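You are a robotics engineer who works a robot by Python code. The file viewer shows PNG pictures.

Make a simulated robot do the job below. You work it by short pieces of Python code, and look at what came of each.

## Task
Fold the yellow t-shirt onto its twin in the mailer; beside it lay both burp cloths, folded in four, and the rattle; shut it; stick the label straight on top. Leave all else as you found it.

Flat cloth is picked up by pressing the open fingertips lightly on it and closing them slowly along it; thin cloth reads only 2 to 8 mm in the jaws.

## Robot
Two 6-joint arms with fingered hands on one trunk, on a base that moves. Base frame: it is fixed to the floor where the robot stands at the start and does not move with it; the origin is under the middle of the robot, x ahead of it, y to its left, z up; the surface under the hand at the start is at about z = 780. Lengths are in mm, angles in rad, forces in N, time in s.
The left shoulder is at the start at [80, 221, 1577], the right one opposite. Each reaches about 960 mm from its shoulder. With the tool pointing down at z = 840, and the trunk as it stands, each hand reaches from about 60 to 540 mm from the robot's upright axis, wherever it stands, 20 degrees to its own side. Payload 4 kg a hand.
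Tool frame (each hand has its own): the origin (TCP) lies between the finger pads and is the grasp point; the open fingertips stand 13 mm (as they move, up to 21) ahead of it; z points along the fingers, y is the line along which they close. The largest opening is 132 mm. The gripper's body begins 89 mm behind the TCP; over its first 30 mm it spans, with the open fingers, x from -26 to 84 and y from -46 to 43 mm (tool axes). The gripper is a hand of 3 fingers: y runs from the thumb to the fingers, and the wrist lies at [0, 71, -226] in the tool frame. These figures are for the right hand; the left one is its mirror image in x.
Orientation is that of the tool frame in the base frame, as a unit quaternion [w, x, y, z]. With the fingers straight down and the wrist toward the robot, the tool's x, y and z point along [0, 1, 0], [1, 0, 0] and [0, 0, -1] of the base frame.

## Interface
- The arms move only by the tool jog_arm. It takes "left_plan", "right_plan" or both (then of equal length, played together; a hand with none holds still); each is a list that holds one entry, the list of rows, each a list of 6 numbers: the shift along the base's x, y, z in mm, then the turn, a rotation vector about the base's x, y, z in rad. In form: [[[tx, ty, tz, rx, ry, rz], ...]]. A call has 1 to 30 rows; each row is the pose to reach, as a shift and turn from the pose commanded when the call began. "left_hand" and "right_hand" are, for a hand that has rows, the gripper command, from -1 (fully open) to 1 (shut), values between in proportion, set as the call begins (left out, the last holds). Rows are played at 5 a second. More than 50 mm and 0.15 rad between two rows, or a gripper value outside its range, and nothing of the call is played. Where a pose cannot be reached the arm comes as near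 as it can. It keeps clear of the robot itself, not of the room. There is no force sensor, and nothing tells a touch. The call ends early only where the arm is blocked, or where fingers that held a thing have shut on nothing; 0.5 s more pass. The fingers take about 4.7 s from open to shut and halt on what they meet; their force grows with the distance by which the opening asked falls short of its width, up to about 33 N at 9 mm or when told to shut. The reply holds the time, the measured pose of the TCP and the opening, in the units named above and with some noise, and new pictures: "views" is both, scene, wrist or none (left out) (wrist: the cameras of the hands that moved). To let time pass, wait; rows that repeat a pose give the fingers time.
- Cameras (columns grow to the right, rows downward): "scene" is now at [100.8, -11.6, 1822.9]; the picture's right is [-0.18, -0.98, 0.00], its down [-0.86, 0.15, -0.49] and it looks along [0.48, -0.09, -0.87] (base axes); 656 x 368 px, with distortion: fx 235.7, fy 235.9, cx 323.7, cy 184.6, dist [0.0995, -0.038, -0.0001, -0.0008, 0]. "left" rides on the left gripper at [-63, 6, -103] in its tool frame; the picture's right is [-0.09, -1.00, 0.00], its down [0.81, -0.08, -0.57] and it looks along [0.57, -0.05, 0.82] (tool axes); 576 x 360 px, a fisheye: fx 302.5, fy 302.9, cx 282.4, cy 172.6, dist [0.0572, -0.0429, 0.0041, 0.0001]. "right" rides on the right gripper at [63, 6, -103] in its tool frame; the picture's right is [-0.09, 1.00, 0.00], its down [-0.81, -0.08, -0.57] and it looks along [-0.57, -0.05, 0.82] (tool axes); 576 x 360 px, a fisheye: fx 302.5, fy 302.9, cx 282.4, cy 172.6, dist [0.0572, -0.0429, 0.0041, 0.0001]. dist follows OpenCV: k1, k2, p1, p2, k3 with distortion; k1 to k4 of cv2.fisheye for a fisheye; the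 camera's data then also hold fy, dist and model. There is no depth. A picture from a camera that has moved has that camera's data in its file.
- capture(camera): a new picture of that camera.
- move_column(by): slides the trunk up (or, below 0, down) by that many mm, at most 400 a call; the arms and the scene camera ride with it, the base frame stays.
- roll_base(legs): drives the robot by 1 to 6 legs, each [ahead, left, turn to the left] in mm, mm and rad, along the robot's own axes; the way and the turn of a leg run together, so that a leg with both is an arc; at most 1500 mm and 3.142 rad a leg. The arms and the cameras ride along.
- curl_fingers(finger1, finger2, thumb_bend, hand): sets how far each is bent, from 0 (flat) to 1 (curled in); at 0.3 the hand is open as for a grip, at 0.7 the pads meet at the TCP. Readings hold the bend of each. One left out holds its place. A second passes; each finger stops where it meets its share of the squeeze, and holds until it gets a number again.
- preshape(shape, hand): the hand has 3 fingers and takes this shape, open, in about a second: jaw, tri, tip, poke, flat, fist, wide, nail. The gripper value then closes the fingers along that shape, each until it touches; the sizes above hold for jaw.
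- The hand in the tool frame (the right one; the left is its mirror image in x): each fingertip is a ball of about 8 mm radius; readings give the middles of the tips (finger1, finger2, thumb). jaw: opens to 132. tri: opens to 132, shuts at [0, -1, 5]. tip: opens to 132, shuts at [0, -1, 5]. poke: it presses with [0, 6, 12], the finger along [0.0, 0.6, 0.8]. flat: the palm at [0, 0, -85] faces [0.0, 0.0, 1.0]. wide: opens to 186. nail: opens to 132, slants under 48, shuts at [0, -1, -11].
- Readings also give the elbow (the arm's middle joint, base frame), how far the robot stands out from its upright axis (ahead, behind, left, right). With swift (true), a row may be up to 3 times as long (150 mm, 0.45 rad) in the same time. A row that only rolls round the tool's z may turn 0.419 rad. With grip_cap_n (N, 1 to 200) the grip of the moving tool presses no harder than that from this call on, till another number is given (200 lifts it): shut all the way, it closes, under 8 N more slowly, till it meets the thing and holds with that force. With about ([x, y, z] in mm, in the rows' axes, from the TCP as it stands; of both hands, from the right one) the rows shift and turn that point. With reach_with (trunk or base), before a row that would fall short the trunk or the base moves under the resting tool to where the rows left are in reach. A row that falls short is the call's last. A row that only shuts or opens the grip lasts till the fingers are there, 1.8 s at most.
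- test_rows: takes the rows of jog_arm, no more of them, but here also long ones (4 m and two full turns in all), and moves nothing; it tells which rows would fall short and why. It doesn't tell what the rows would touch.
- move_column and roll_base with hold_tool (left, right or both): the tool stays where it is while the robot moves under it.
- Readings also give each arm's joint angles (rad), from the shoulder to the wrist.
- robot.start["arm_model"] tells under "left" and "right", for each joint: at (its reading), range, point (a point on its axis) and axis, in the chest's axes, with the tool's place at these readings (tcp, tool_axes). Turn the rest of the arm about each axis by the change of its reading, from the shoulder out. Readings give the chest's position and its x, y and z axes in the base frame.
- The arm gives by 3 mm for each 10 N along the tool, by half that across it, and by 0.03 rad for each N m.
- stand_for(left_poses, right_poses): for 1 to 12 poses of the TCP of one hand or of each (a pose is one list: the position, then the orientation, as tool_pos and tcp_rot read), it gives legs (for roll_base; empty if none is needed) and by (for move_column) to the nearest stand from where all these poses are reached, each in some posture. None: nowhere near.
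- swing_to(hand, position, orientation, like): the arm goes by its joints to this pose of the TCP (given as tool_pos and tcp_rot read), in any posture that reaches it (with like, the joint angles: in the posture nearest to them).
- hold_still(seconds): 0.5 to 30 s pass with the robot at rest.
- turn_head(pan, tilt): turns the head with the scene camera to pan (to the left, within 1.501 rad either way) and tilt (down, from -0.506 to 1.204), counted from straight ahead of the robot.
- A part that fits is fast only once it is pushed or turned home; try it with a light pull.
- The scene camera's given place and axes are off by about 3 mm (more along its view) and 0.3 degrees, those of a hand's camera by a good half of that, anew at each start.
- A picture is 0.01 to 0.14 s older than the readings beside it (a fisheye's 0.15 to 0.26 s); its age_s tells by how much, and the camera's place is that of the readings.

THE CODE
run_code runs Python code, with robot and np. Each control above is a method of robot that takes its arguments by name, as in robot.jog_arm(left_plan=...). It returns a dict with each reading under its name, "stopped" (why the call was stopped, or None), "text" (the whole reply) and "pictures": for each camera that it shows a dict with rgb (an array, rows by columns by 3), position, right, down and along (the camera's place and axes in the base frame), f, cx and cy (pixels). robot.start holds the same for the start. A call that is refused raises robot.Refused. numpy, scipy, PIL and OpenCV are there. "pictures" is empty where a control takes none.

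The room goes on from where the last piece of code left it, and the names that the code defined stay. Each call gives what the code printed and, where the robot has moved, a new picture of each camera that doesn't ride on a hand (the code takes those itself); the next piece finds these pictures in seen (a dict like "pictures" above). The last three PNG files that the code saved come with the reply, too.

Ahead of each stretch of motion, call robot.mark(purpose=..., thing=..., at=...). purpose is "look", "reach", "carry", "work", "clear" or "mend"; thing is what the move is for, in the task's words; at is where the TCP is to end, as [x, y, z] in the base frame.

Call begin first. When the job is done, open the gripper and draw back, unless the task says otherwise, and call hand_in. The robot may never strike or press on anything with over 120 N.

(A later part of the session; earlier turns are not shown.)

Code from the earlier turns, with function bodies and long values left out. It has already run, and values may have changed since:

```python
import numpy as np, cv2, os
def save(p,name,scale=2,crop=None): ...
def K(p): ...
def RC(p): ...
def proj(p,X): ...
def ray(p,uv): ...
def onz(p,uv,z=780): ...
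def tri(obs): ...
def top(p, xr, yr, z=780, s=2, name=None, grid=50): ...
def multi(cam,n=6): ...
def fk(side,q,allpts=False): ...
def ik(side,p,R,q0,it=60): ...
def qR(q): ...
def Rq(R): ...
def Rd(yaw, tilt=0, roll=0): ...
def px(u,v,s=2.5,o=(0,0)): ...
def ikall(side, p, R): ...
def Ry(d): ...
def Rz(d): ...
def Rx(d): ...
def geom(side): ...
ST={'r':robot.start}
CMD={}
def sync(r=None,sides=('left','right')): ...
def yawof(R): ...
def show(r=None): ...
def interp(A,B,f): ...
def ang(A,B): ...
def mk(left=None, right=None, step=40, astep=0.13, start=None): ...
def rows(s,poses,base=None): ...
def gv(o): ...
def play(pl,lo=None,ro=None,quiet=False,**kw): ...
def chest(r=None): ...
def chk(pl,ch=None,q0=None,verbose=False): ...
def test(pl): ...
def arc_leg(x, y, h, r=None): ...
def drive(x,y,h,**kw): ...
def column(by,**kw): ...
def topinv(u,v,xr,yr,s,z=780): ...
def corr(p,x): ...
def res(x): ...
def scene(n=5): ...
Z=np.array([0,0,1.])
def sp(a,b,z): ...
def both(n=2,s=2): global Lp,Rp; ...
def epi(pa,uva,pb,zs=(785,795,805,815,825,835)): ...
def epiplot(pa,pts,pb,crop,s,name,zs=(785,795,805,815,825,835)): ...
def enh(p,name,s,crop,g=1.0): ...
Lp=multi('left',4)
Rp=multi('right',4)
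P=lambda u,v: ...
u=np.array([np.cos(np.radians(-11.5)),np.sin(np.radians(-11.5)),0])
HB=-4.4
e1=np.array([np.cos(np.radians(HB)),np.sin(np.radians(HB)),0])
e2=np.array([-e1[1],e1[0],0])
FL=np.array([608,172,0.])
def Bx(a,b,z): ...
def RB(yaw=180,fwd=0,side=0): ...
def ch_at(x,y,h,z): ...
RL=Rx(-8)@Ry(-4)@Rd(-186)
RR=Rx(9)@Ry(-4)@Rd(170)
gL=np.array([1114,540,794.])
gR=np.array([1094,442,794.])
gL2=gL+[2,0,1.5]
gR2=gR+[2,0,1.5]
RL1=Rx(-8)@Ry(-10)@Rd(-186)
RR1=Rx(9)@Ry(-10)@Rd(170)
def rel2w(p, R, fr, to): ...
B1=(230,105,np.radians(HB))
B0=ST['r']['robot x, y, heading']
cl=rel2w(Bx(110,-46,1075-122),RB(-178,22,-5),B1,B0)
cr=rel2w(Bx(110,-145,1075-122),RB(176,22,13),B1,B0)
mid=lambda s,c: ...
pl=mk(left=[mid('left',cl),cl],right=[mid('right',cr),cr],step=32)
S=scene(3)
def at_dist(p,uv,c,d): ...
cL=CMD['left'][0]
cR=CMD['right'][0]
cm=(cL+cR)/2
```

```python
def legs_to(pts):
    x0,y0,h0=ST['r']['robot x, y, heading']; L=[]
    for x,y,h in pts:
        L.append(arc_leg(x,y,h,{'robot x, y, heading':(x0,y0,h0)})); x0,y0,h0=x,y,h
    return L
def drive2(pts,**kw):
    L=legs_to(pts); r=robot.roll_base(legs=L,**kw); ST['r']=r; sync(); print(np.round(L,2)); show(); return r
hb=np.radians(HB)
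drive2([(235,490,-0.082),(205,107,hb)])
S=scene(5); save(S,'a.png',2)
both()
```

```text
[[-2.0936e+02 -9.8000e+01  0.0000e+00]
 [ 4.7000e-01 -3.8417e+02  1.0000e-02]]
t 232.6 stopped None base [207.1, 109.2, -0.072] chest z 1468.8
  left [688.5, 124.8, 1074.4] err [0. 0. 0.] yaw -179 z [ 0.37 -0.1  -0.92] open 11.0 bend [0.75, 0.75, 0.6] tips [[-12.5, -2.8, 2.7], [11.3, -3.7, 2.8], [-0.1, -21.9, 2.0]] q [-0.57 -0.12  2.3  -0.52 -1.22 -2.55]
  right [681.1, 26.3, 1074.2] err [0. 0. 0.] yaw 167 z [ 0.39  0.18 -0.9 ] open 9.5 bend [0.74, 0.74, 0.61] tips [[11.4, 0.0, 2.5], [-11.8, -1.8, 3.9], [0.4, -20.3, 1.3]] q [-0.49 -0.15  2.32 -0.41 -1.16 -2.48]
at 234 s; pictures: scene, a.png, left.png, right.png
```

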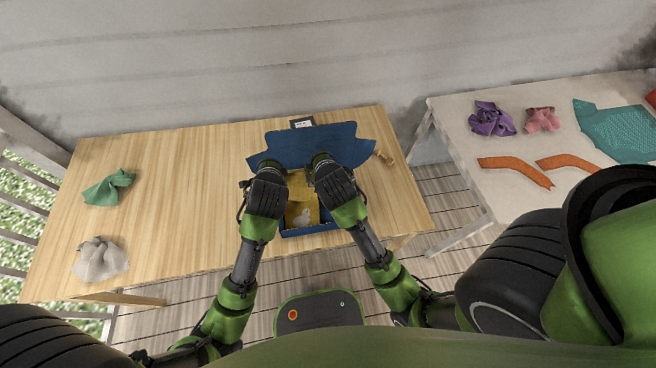

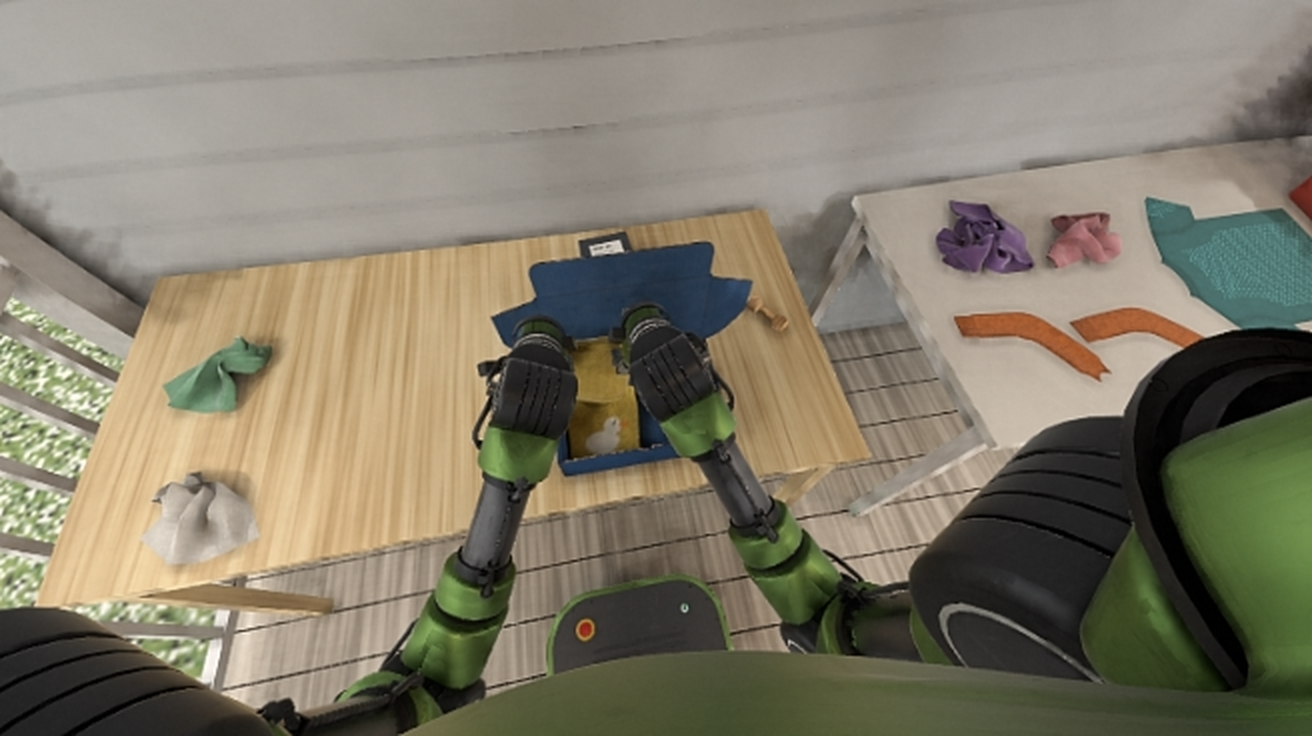

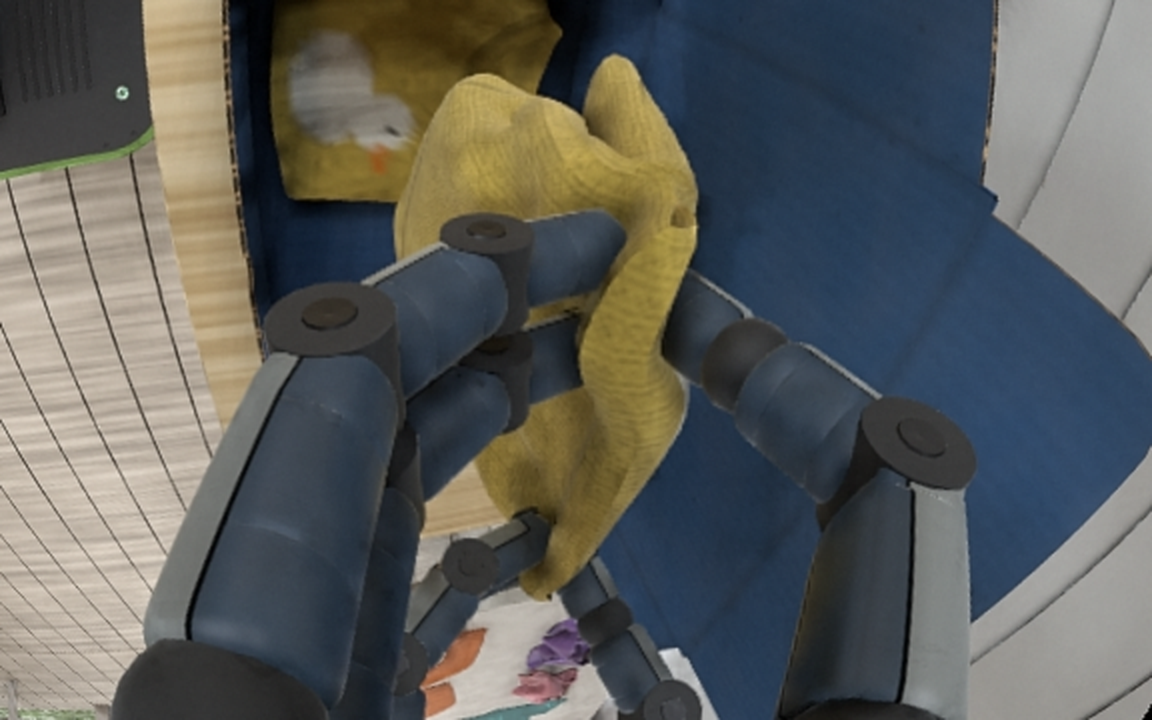

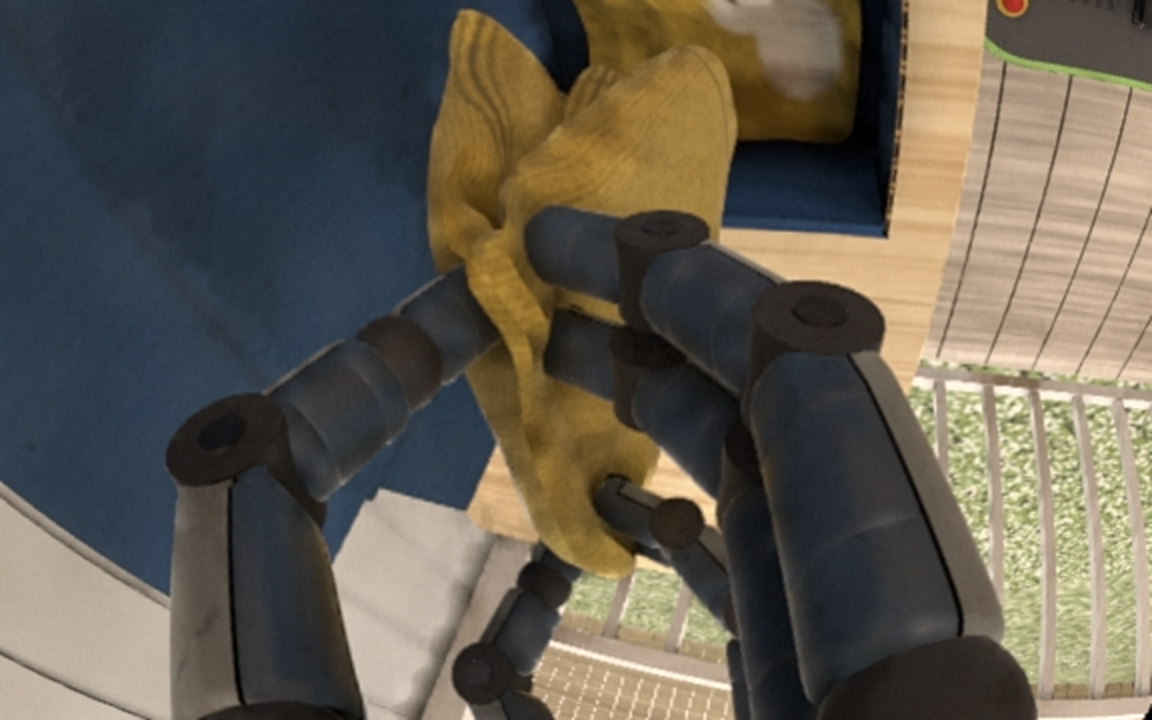

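```python
def toB(X): 
    X=np.asarray(X,float).reshape(-1,3)-FL; return np.round(np.c_[X@e1,X@e2,X[:,2]],1)
print('FL top',toB(onz(Rp,[P(888,237),P(725,228),P(884,222),P(725,214),P(905,20)],874)))
print('front wall L',toB(onz(Lp,[P(226,20),P(232,150),P(250,290)],874)))
print('twin LF',toB(onz(Rp,[P(852,138),P(735,140),P(860,40),P(575,10)],792)))
print('twin RF',toB(onz(Lp,[P(288,198),P(395,202),P(562,35),P(272,60)],792)))
print(toB(CMD['left'][0]),toB(CMD['right'][0]))
enh(Lp,'a.png',4,(100,0,400,200),0.8)
enh(Rp,'b.png',4,(200,0,500,200),0.8)
```

```text
FL top [[-1.800e+00 -6.800e+00  8.740e+02]
 [ 9.060e+01 -5.500e+00  8.740e+02]
 [ 1.600e+00 -1.680e+01  8.740e+02]
 [ 9.000e+01 -1.550e+01  8.740e+02]
 [-5.000e-01 -1.295e+02  8.740e+02]]
front wall L [[ 1.000e-01 -2.450e+01  8.740e+02]
 [-5.000e-01 -8.690e+01  8.740e+02]
 [-4.000e-01 -1.682e+02  8.740e+02]]
twin LF [[  17.6  -20.1  792. ]
 [  94.4  -15.5  792. ]
 [  14.3  -87.1  792. ]
 [ 185.1 -113.1  792. ]]
twin RF [[  21.8 -155.5  792. ]
 [  92.7 -163.6  792. ]
 [ 192.9  -45.6  792. ]
 [  15.8  -64.7  792. ]]
[[  83.9  -40.9 1074.4]] [[  84.1 -139.7 1074.2]]
at 234 s; pictures: a.png, b.png
```

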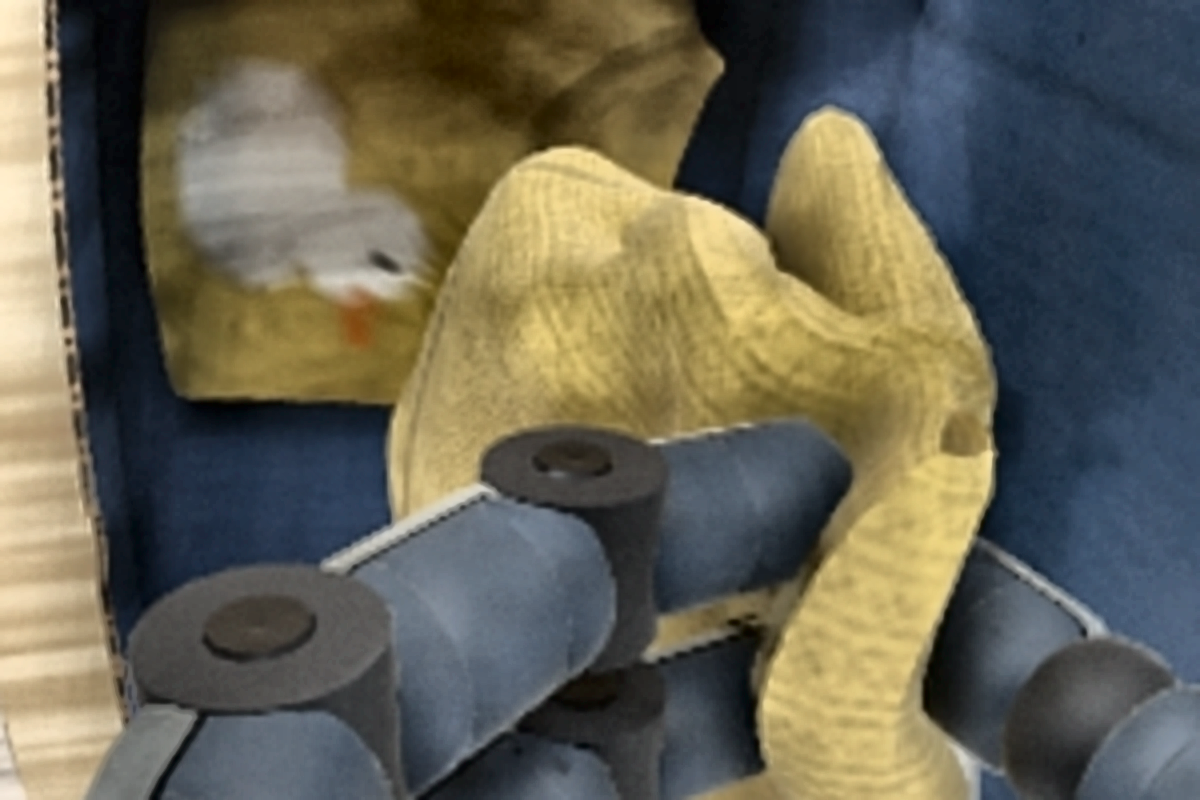

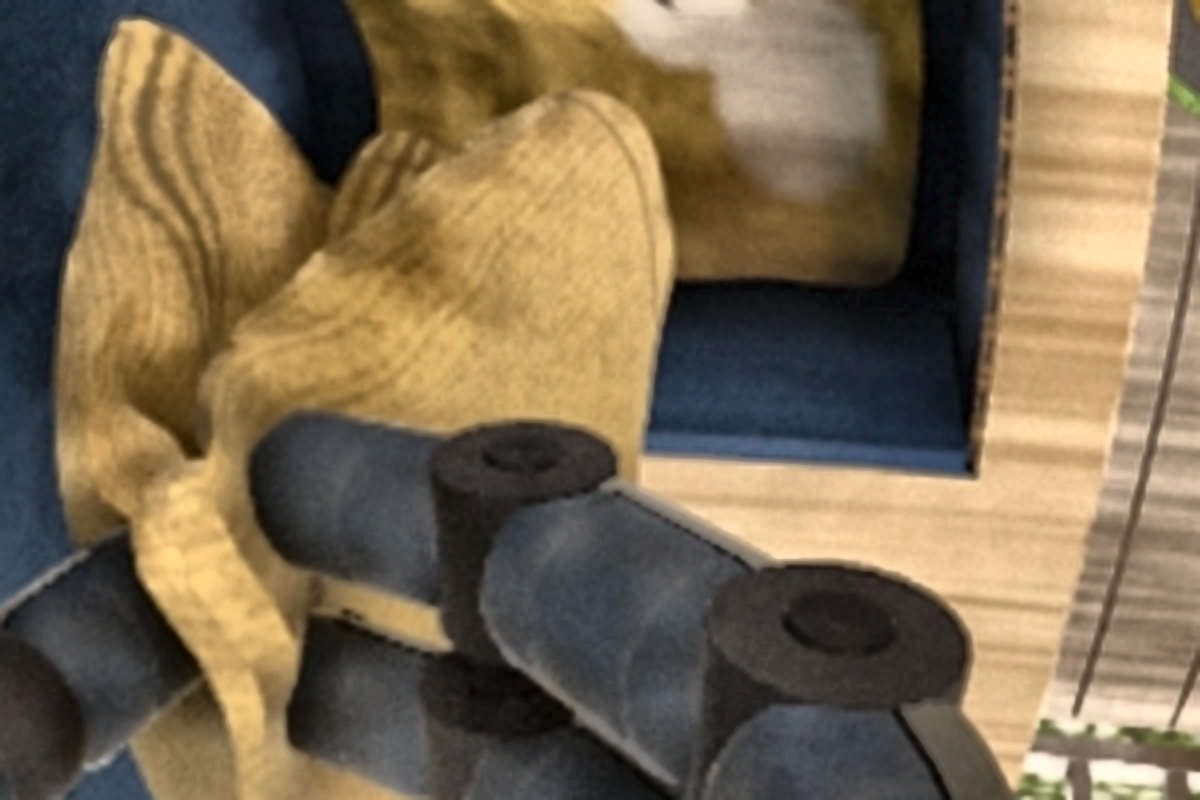

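```python
def two(way,eL=-47,eR=-146):
    return dict(left=[(Bx(a,eL,z),RB(-178,f,-4)) for a,z,f in way],right=[(Bx(a,eR,z),RB(177,f,12)) for a,z,f in way])
pl=mk(**two([(100,1010,32),(112,945,38)]),step=25)
chk(pl); test(pl)
play(pl)
both()
S=scene(4); enh(S,'a.png',7,(250,140,380,250),0.5)
```

```text
left n 6 bad rows [] qmin [-0.62 -0.24  1.87 -1.14 -1.09 -2.48] qmax [-0.58 -0.15  2.23 -0.59 -0.68 -1.86]
right n 6 bad rows [] qmin [-0.54 -0.28  1.9  -1.1  -1.02 -2.41] qmax [-0.5  -0.19  2.26 -0.47 -0.59 -1.75]
every row is in reach
left fingertips at the last pose, as now bent (base frame): [[720.0, 126.0, 944.0], [721.0, 102.0, 946.0], [735.0, 115.0, 956.0]]
right fingertips at the last pose, as now bent (base frame): [[709.0, 4.0, 940.0], [714.0, 27.0, 946.0], [726.0, 11.0, 955.0]]
t 239.3 stopped None base [207.1, 108.7, -0.072] chest z 1468.8
  left [715.8, 114.0, 944.7] err [-0.3 -2.5 -0.3] yaw -179 z [ 0.61 -0.1  -0.79] open 11.0 bend [0.75, 0.75, 0.6] tips [[-12.5, -2.8, 2.7], [11.3, -3.7, 2.8], [-0.1, -21.9, 2.0]] q [-0.63 -0.25  1.88 -1.15 -0.68 -1.85]
  right [708.9, 15.3, 945.2] err [ 0.4 -2.5  0.2] yaw 163 z [ 0.62  0.12 -0.77] open 9.2 bend [0.74, 0.74, 0.61] tips [[11.4, 0.0, 2.5], [-11.8, -1.8, 3.9], [0.4, -20.3, 1.3]] q [-0.54 -0.29  1.91 -1.09 -0.59 -1.75]
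at 240 s; pictures: scene, left.png, right.png, a.png
```

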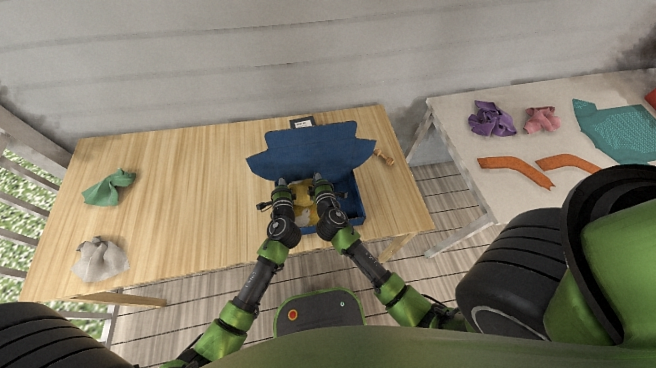

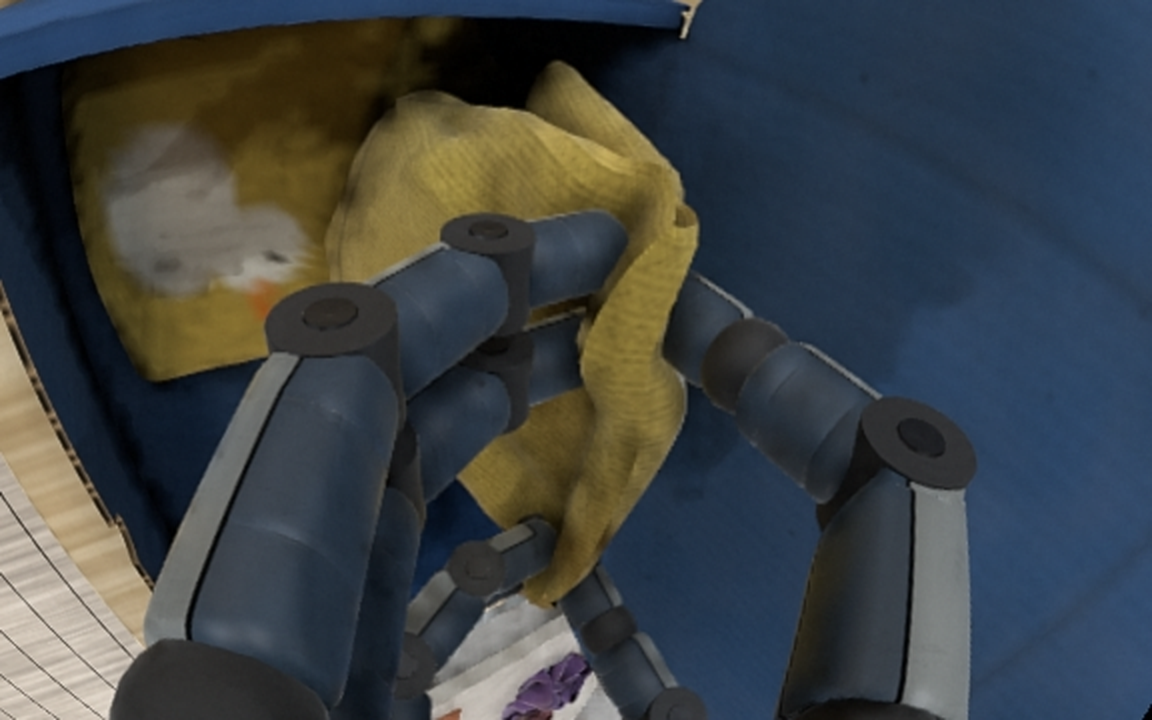

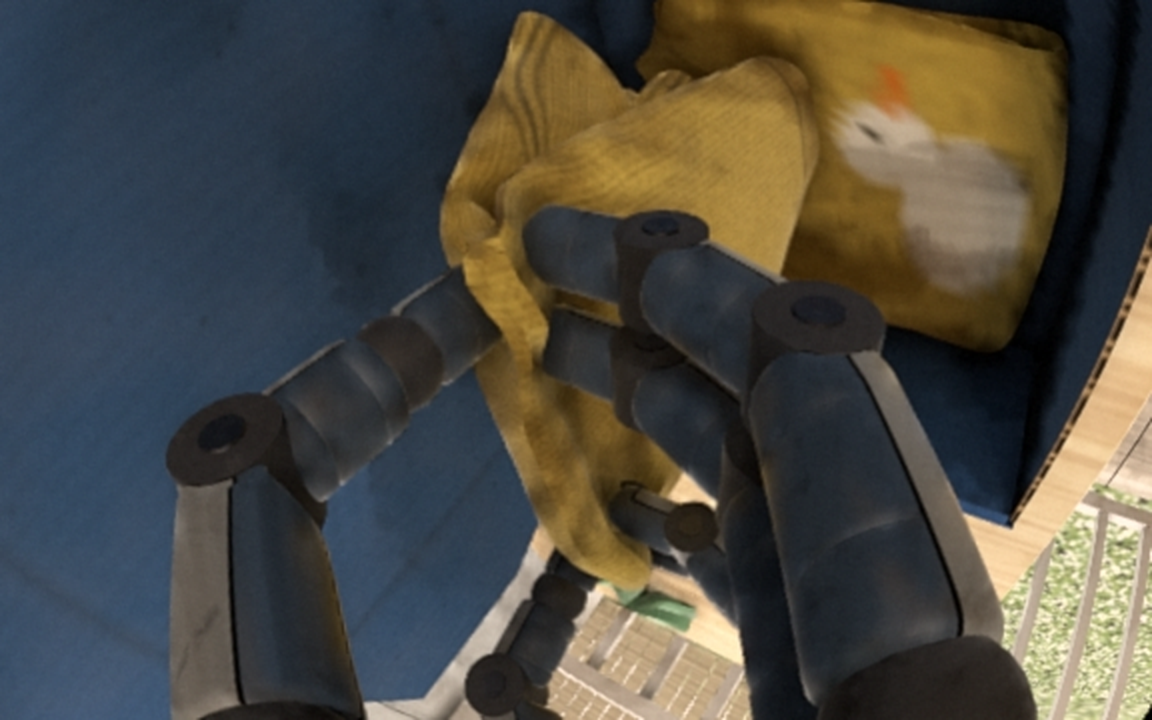

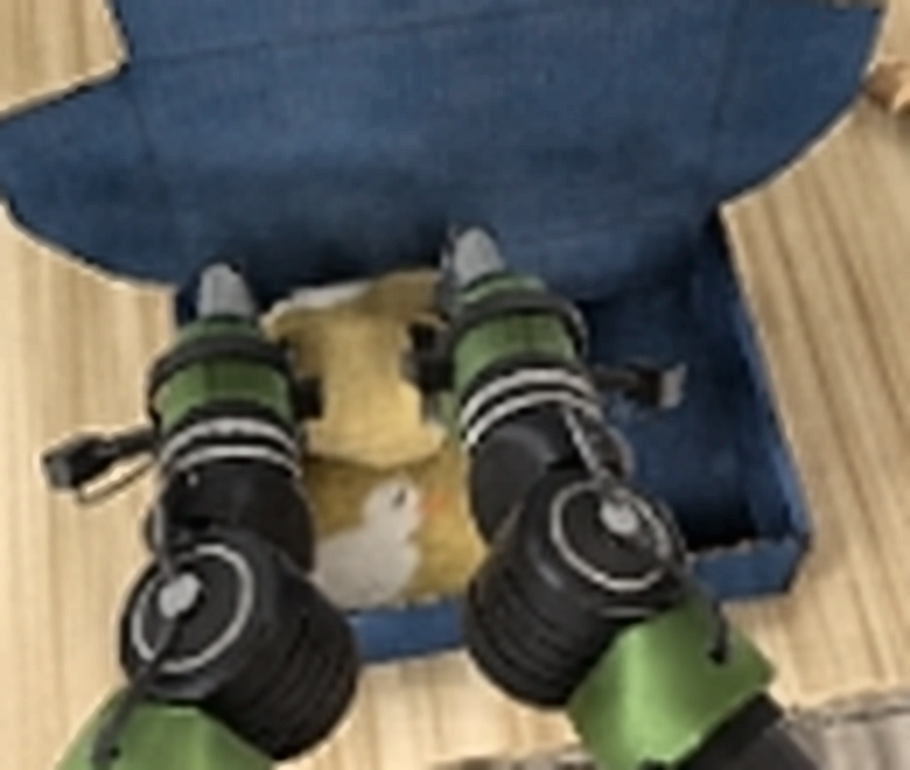

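```python
pl=mk(**two([(102,915,36),(80,890,22),(60,868,2)]),step=14,astep=0.09)
chk(pl); test(pl)
play(pl)
both()
S=scene(4); enh(S,'a.png',7,(250,140,380,250),0.5)
```

```text
left n 10 bad rows [] qmin [-0.62 -0.25  1.78 -1.17 -1.02 -2.51] qmax [-0.49 -0.11  1.85 -0.34 -0.66 -1.79]
right n 10 bad rows [] qmin [-0.55 -0.28  1.81 -1.14 -0.94 -2.56] qmax [-0.4  -0.15  1.88 -0.18 -0.58 -1.68]
every row is in reach
left fingertips at the last pose, as now bent (base frame): [[668.0, 130.0, 865.0], [668.0, 106.0, 865.0], [686.0, 117.0, 866.0]]
right fingertips at the last pose, as now bent (base frame): [[656.0, 8.0, 863.0], [661.0, 32.0, 867.0], [677.0, 17.0, 867.0]]
t 242.5 stopped None base [207.2, 108.7, -0.072] chest z 1468.8
  left [664.3, 118.8, 867.6] err [ 0.1 -1.7 -0.4] yaw 178 z [ 0.03 -0.07 -1.  ] open 11.0 bend [0.74, 0.75, 0.6] tips [[-12.4, -3.5, 3.2], [11.3, -3.1, 3.0], [0.1, -20.4, 1.2]] q [-0.5  -0.11  1.79 -0.35 -1.02 -2.5 ]
  right [656.6, 19.5, 868.5] err [-0.  -2.3  0.5] yaw 172 z [ 0.05  0.21 -0.98] open 9.5 bend [0.73, 0.74, 0.61] tips [[11.9, -0.2, 3.9], [-11.8, -1.8, 3.9], [0.1, -19.6, 2.1]] q [-0.39 -0.16  1.83 -0.18 -0.93 -2.56]
at 244 s; pictures: scene, left.png, right.png, a.png
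```

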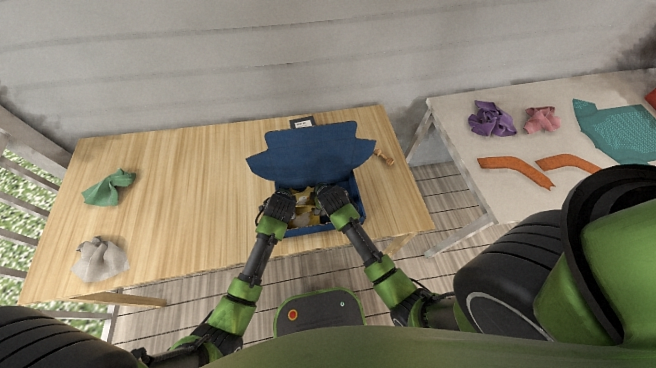

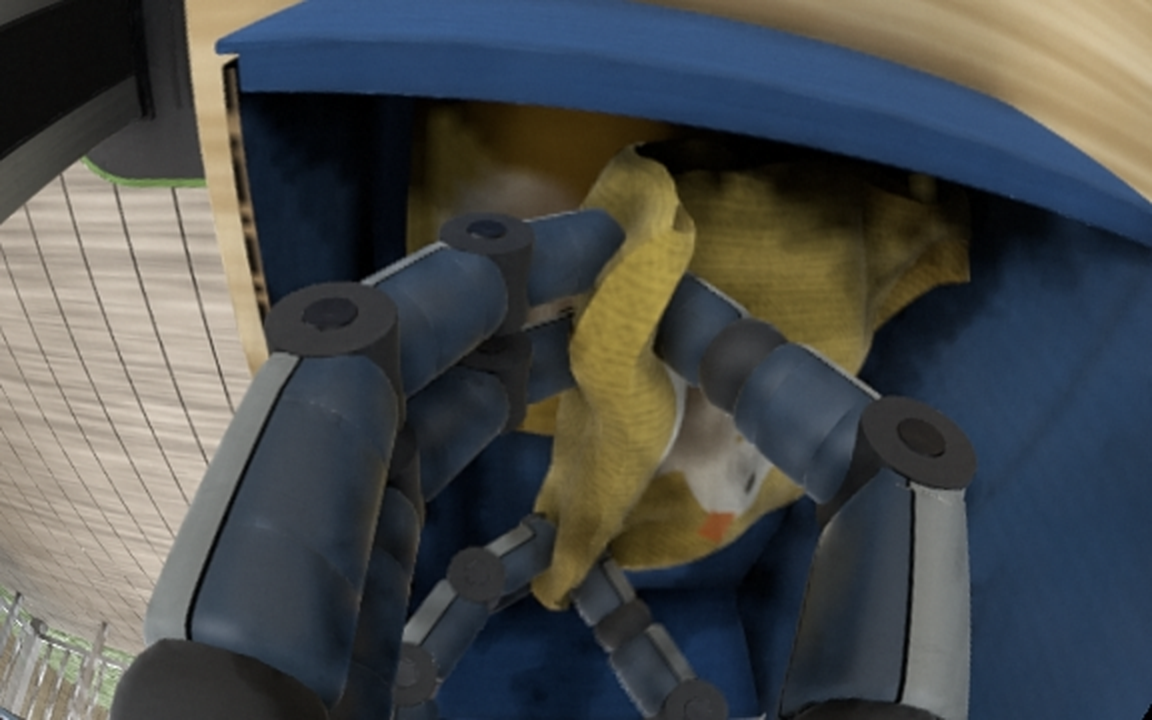

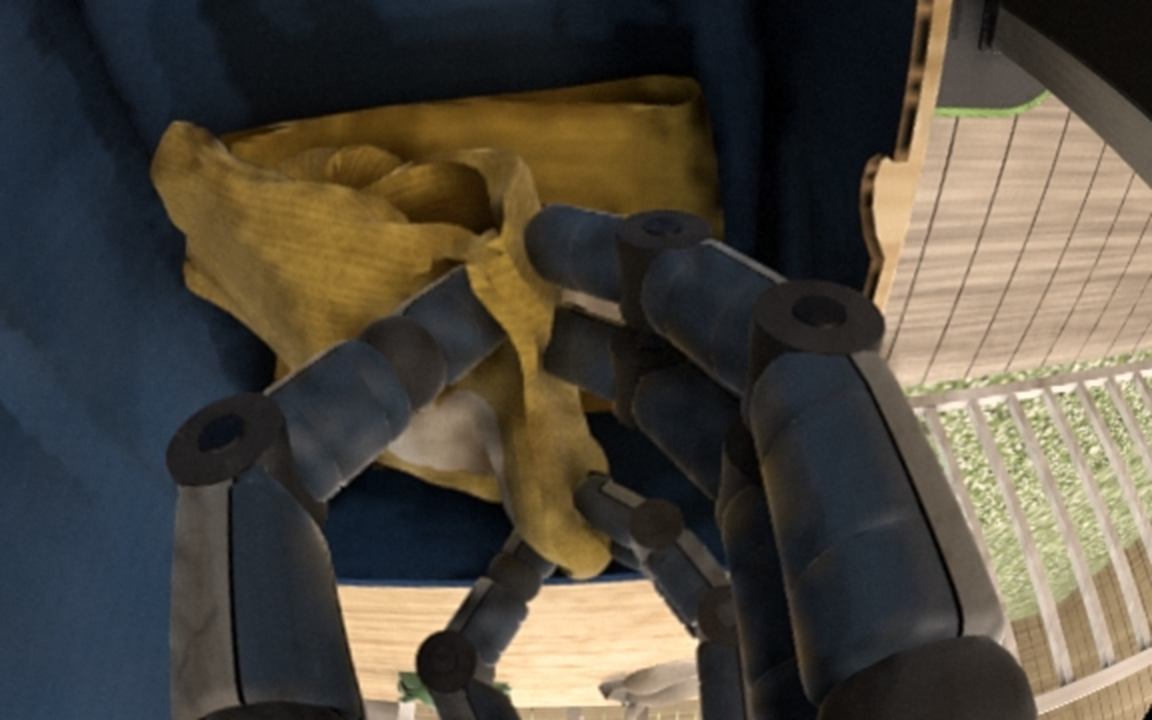

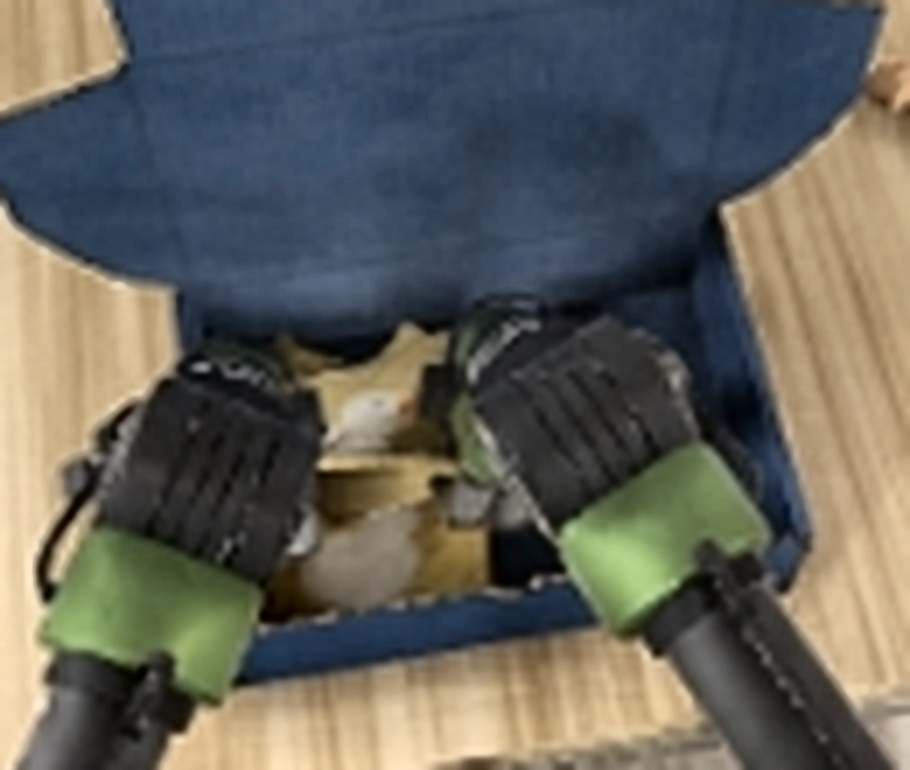

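```python
pl=mk(**two([(48,854,-14),(38,841,-25)],eL=-46,eR=-146),step=10,astep=0.09)
chk(pl); test(pl)
play(pl)
both()
S=scene(4); enh(S,'a.png',7,(250,140,380,250),0.5)
```

```text
left n 7 bad rows [] qmin [-0.47 -0.08  1.5  -0.29 -1.35 -2.71] qmax [-0.39  0.11  1.76 -0.06 -1.08 -2.56]
right n 7 bad rows [] qmin [-0.38 -0.12  1.53 -0.13 -1.3  -2.77] qmax [-0.31  0.07  1.79  0.08 -1.   -2.6 ]
every row is in reach
left fingertips at the last pose, as now bent (base frame): [[644.0, 133.0, 836.0], [643.0, 109.0, 837.0], [661.0, 120.0, 831.0]]
right fingertips at the last pose, as now bent (base frame): [[632.0, 10.0, 835.0], [637.0, 34.0, 839.0], [652.0, 21.0, 831.0]]
t 248.5 stopped None base [207.2, 108.7, -0.072] chest z 1468.8
  left [642.8, 121.8, 840.9] err [ 0.4 -1.4 -0.1] yaw 176 z [-0.42 -0.03 -0.91] open 11.0 bend [0.74, 0.74, 0.6] tips [[-12.9, -1.5, 3.4], [12.1, -3.6, 3.7], [0.2, -19.4, 1.0]] q [-0.4   0.1   1.52 -0.06 -1.35 -2.7 ]
  right [635.4, 21.1, 841.3] err [ 0.7 -2.4  0.3] yaw 178 z [-0.41  0.22 -0.89] open 9.5 bend [0.73, 0.73, 0.61] tips [[11.9, -0.2, 3.9], [-12.1, -0.4, 5.4], [0.0, -18.8, 1.4]] q [-0.3   0.06  1.55  0.08 -1.31 -2.77]
at 250 s; pictures: scene, left.png, right.png, a.png
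```

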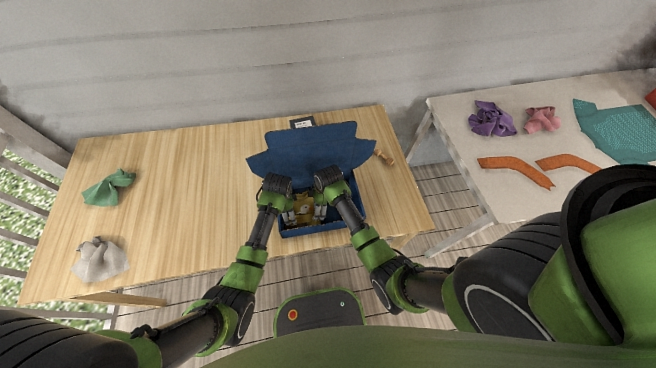

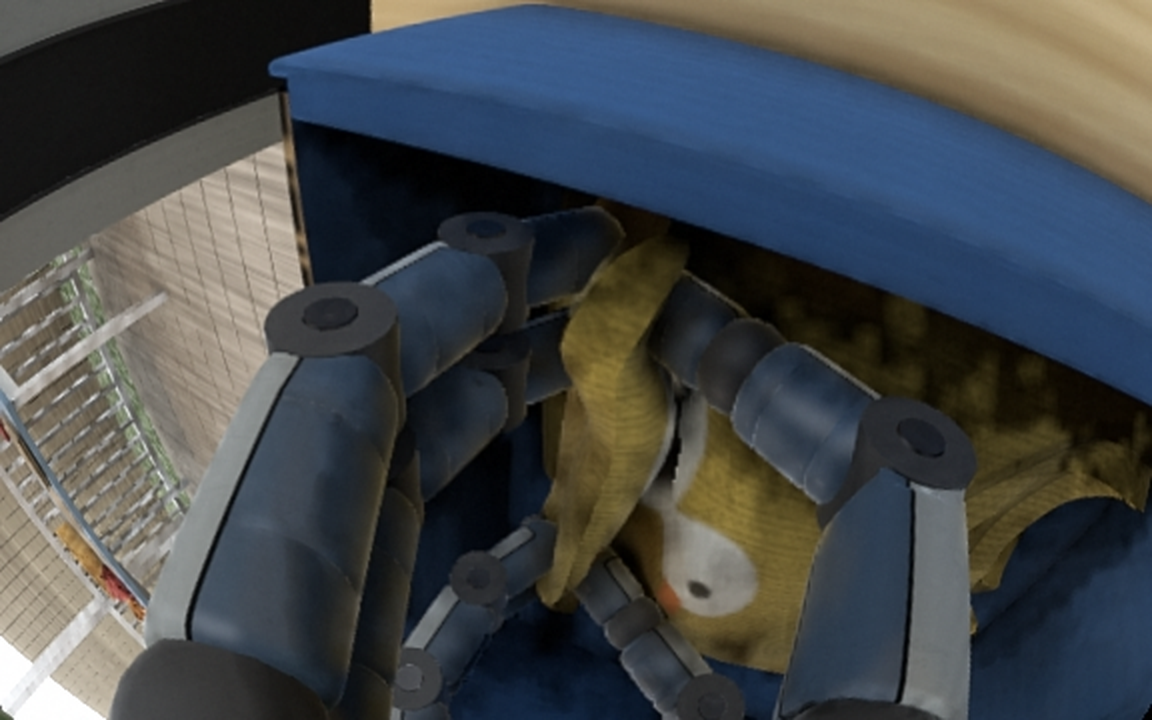

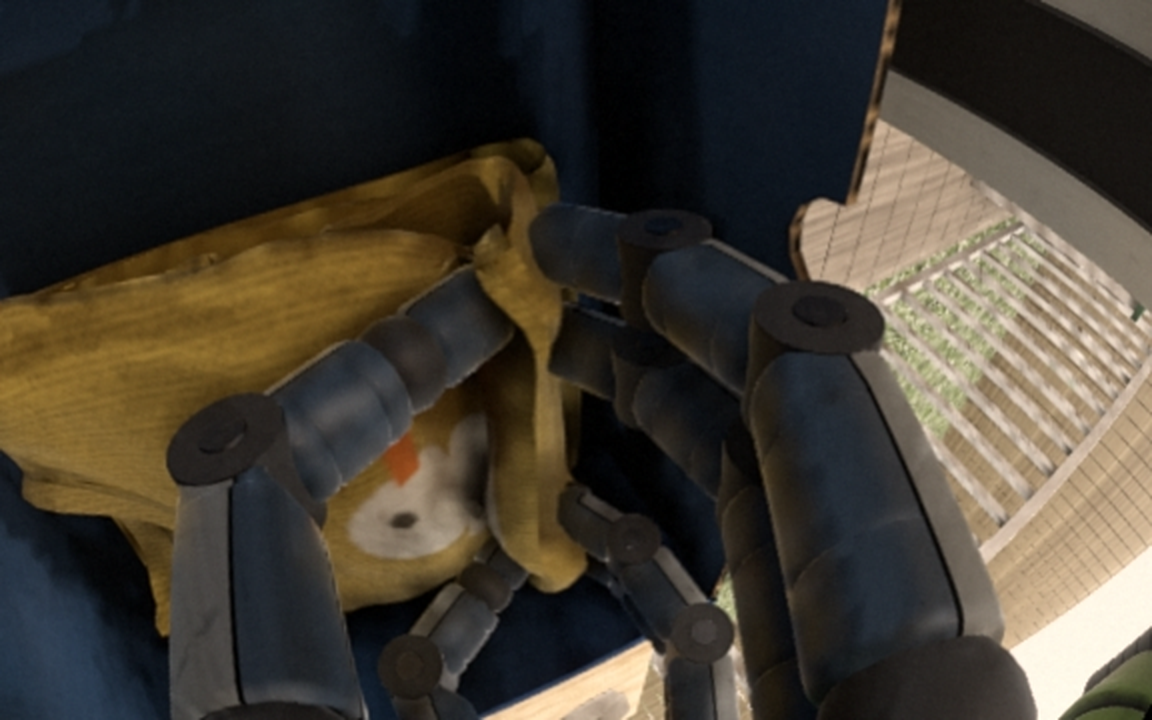

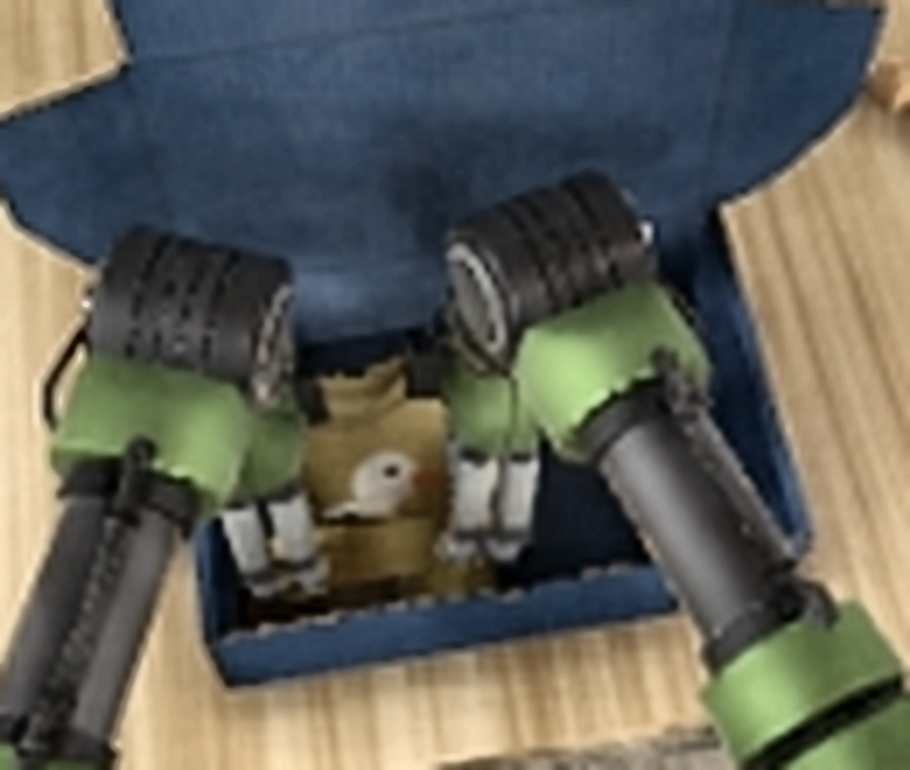

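```python
robot.mark(purpose="clear",thing="yellow t-shirt",at=[float(v) for v in Bx(30,-46,920)])
pl=mk(**two([(40,846,-30),(40,851,-34),(34,872,-34),(28,915,-26)],eL=-46,eR=-146),step=[2,2,8,20],astep=0.09)
chk(pl)
play(pl,lo=30,ro=30)
pl=mk(left=[(Bx(10,10,965),RB(-178,-5,-8))],right=[(Bx(10,-200,965),RB(174,-5,12))],step=35)
play(pl)
both()
S=scene(6); enh(S,'a.png',7,(250,140,380,250),0.5)
```

```text
left n 12 bad rows [] qmin [-0.4   0.1   1.38 -0.05 -1.58 -2.75] qmax [-0.36  0.2   1.73  0.01 -1.37 -2.72]
right n 12 bad rows [] qmin [-0.31  0.06  1.41  0.09 -1.53 -2.81] qmax [-0.28  0.17  1.76  0.14 -1.33 -2.75]
t 253.0 stopped None base [207.1, 108.7, -0.072] chest z 1468.8
  left [632.8, 122.4, 914.3] err [ 0.4 -1.6 -0.7] yaw 176 z [-0.44 -0.02 -0.9 ] open 29.9 bend [0.61, 0.61, 0.61] tips [[-11.9, 24.3, 4.8], [11.9, 22.9, 4.5], [0.2, -24.4, 4.2]] q [-0.4   0.09  1.74 -0.05 -1.58 -2.72]
  right [625.3, 21.6, 915.2] err [ 0.6 -2.7  0.2] yaw 178 z [-0.43  0.22 -0.88] open 29.3 bend [0.61, 0.61, 0.62] tips [[11.8, 23.0, 4.4], [-12.3, 23.1, 5.1], [0.3, -23.9, 3.3]] q [-0.31  0.05  1.77  0.08 -1.54 -2.75]
t 254.7 stopped None base [207.2, 108.7, -0.072] chest z 1468.8
  left [618.5, 179.4, 965.4] err [-0.2 -1.8  0.4] yaw 177 z [-0.09 -0.13 -0.99] open 29.9 bend [0.61, 0.61, 0.61] tips [[-11.9, 24.3, 4.8], [11.9, 22.9, 4.5], [0.2, -24.4, 4.2]] q [-0.32 -0.21  2.18 -0.1  -1.36 -2.76]
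  right [602.9, -30.5, 966.1] err [ 0.3 -2.3  1.1] yaw 171 z [-0.07  0.22 -0.97] open 29.3 bend [0.61, 0.61, 0.62] tips [[11.8, 23.0, 4.4], [-12.3, 23.1, 5.1], [0.3, -23.9, 3.3]] q [-0.25 -0.22  2.19 -0.04 -1.35 -2.73]
at 255 s; pictures: scene, left.png, right.png, a.png
```

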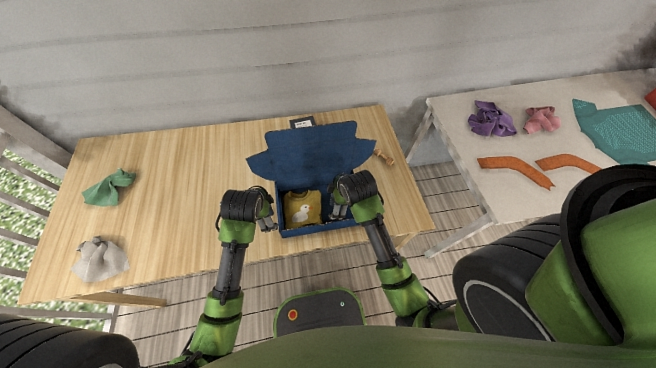

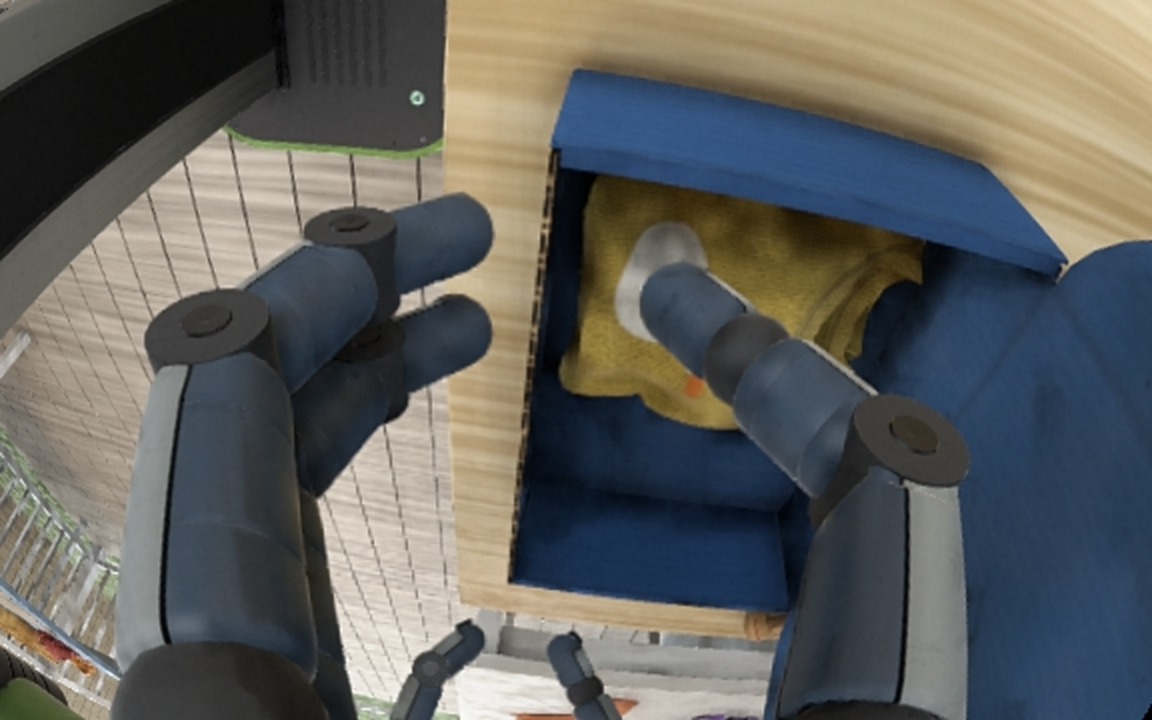

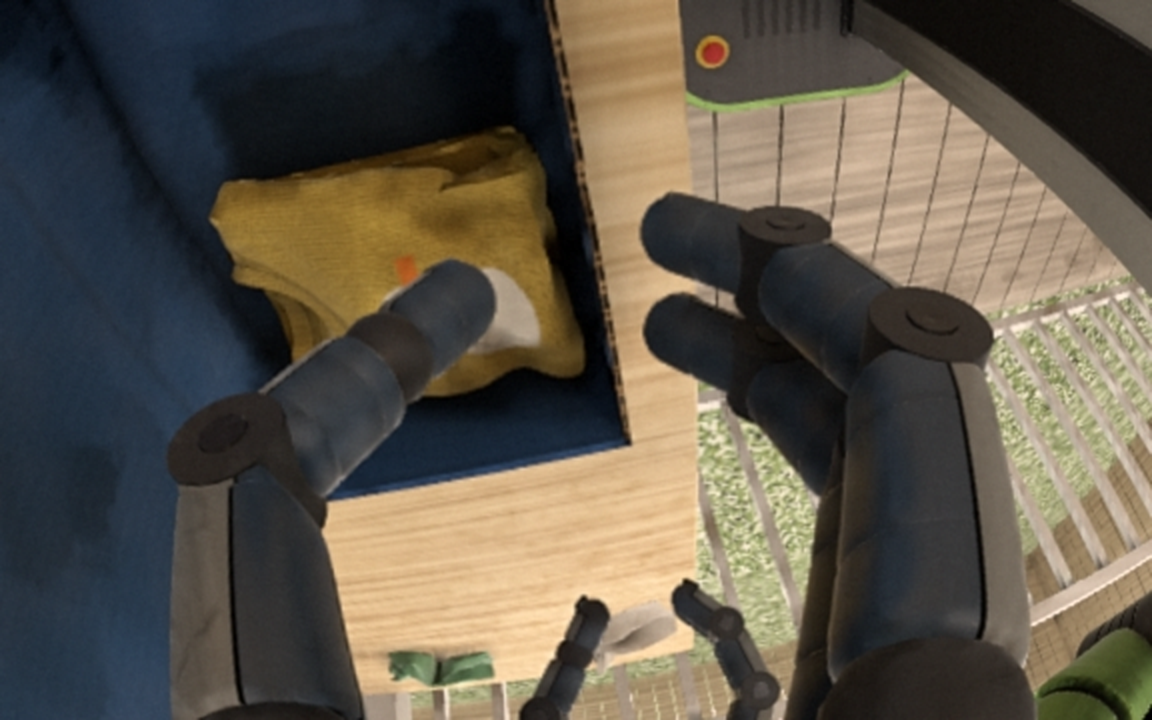

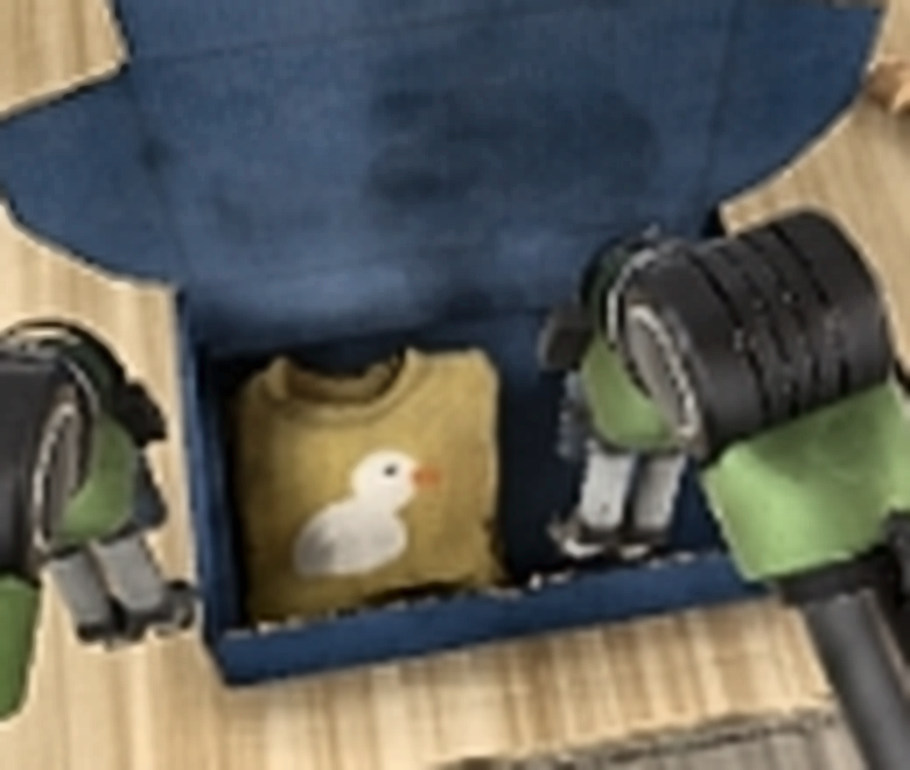

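```python
Lp=multi('left',4);Rp=multi('right',4)
SB=dict(L=Lp,R=Rp,S=S)
for n,obs in [('beak',[(Lp,P(694,387)),(Rp,P(406,268)),(S,px(428,477,7,(250,140)))]),
              ('FLtop',[(Lp,P(552,143)),(Rp,P(631,444)),(S,px(205,637,7,(250,140)))]),
              ('fold R',[(Lp,P(562,385)),(Rp,P(520,140))]),
              ('sh R',[(Rp,P(213,215)),(S,px(487,352,7,(250,140)))]),
              ('FLbot',[(Lp,P(575,70)),(S,px(228,686,7,(250,140)))])]:
    X,res=tri(obs); print(n,toB(X),res)
print('right wall top',toB(onz(Lp,[P(510,583),P(788,612),P(512,577)],873)),'floor',toB(onz(Lp,[P(527,480),P(778,513)],783)))
print('BL',toB(onz(Lp,[P(1067,264),P(1055,278),P(560,165)],873)),toB(onz(Lp,[P(980,163)],781)))
enh(S,'a.png',8,(60,155,160,295),0.5)
top(S,(580,1150),(650,1000),790,1.6,'b.png')
```

```text
beak [[  80.5 -129.7  839.6]] [0.1 0.2 0.1]
FLtop [[-2.400e+00 -5.000e-01  8.678e+02]] [1.3 0.9 1.9]
fold R [[  16.4 -165.8  817.2]] [2.3 2.3]
sh R [[ 159.4 -177.   828. ]] [0.6 0.6]
FLbot [[-1.500e+00 -1.000e-01  7.802e+02]] [1.4 1.4]
right wall top [[-5.000e-01 -3.153e+02  8.730e+02]
 [ 2.065e+02 -3.155e+02  8.730e+02]
 [ 5.000e-01 -3.050e+02  8.730e+02]] floor [[  -0.8 -314.9  783. ]
 [ 208.8 -316.3  783. ]]
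BL [[209.6   2.2 873. ]
 [207.5  -5.7 873. ]
 [  0.9  -4.3 873. ]] [[210.7   2.5 781. ]]
at 255 s; pictures: a.png, b.png
```

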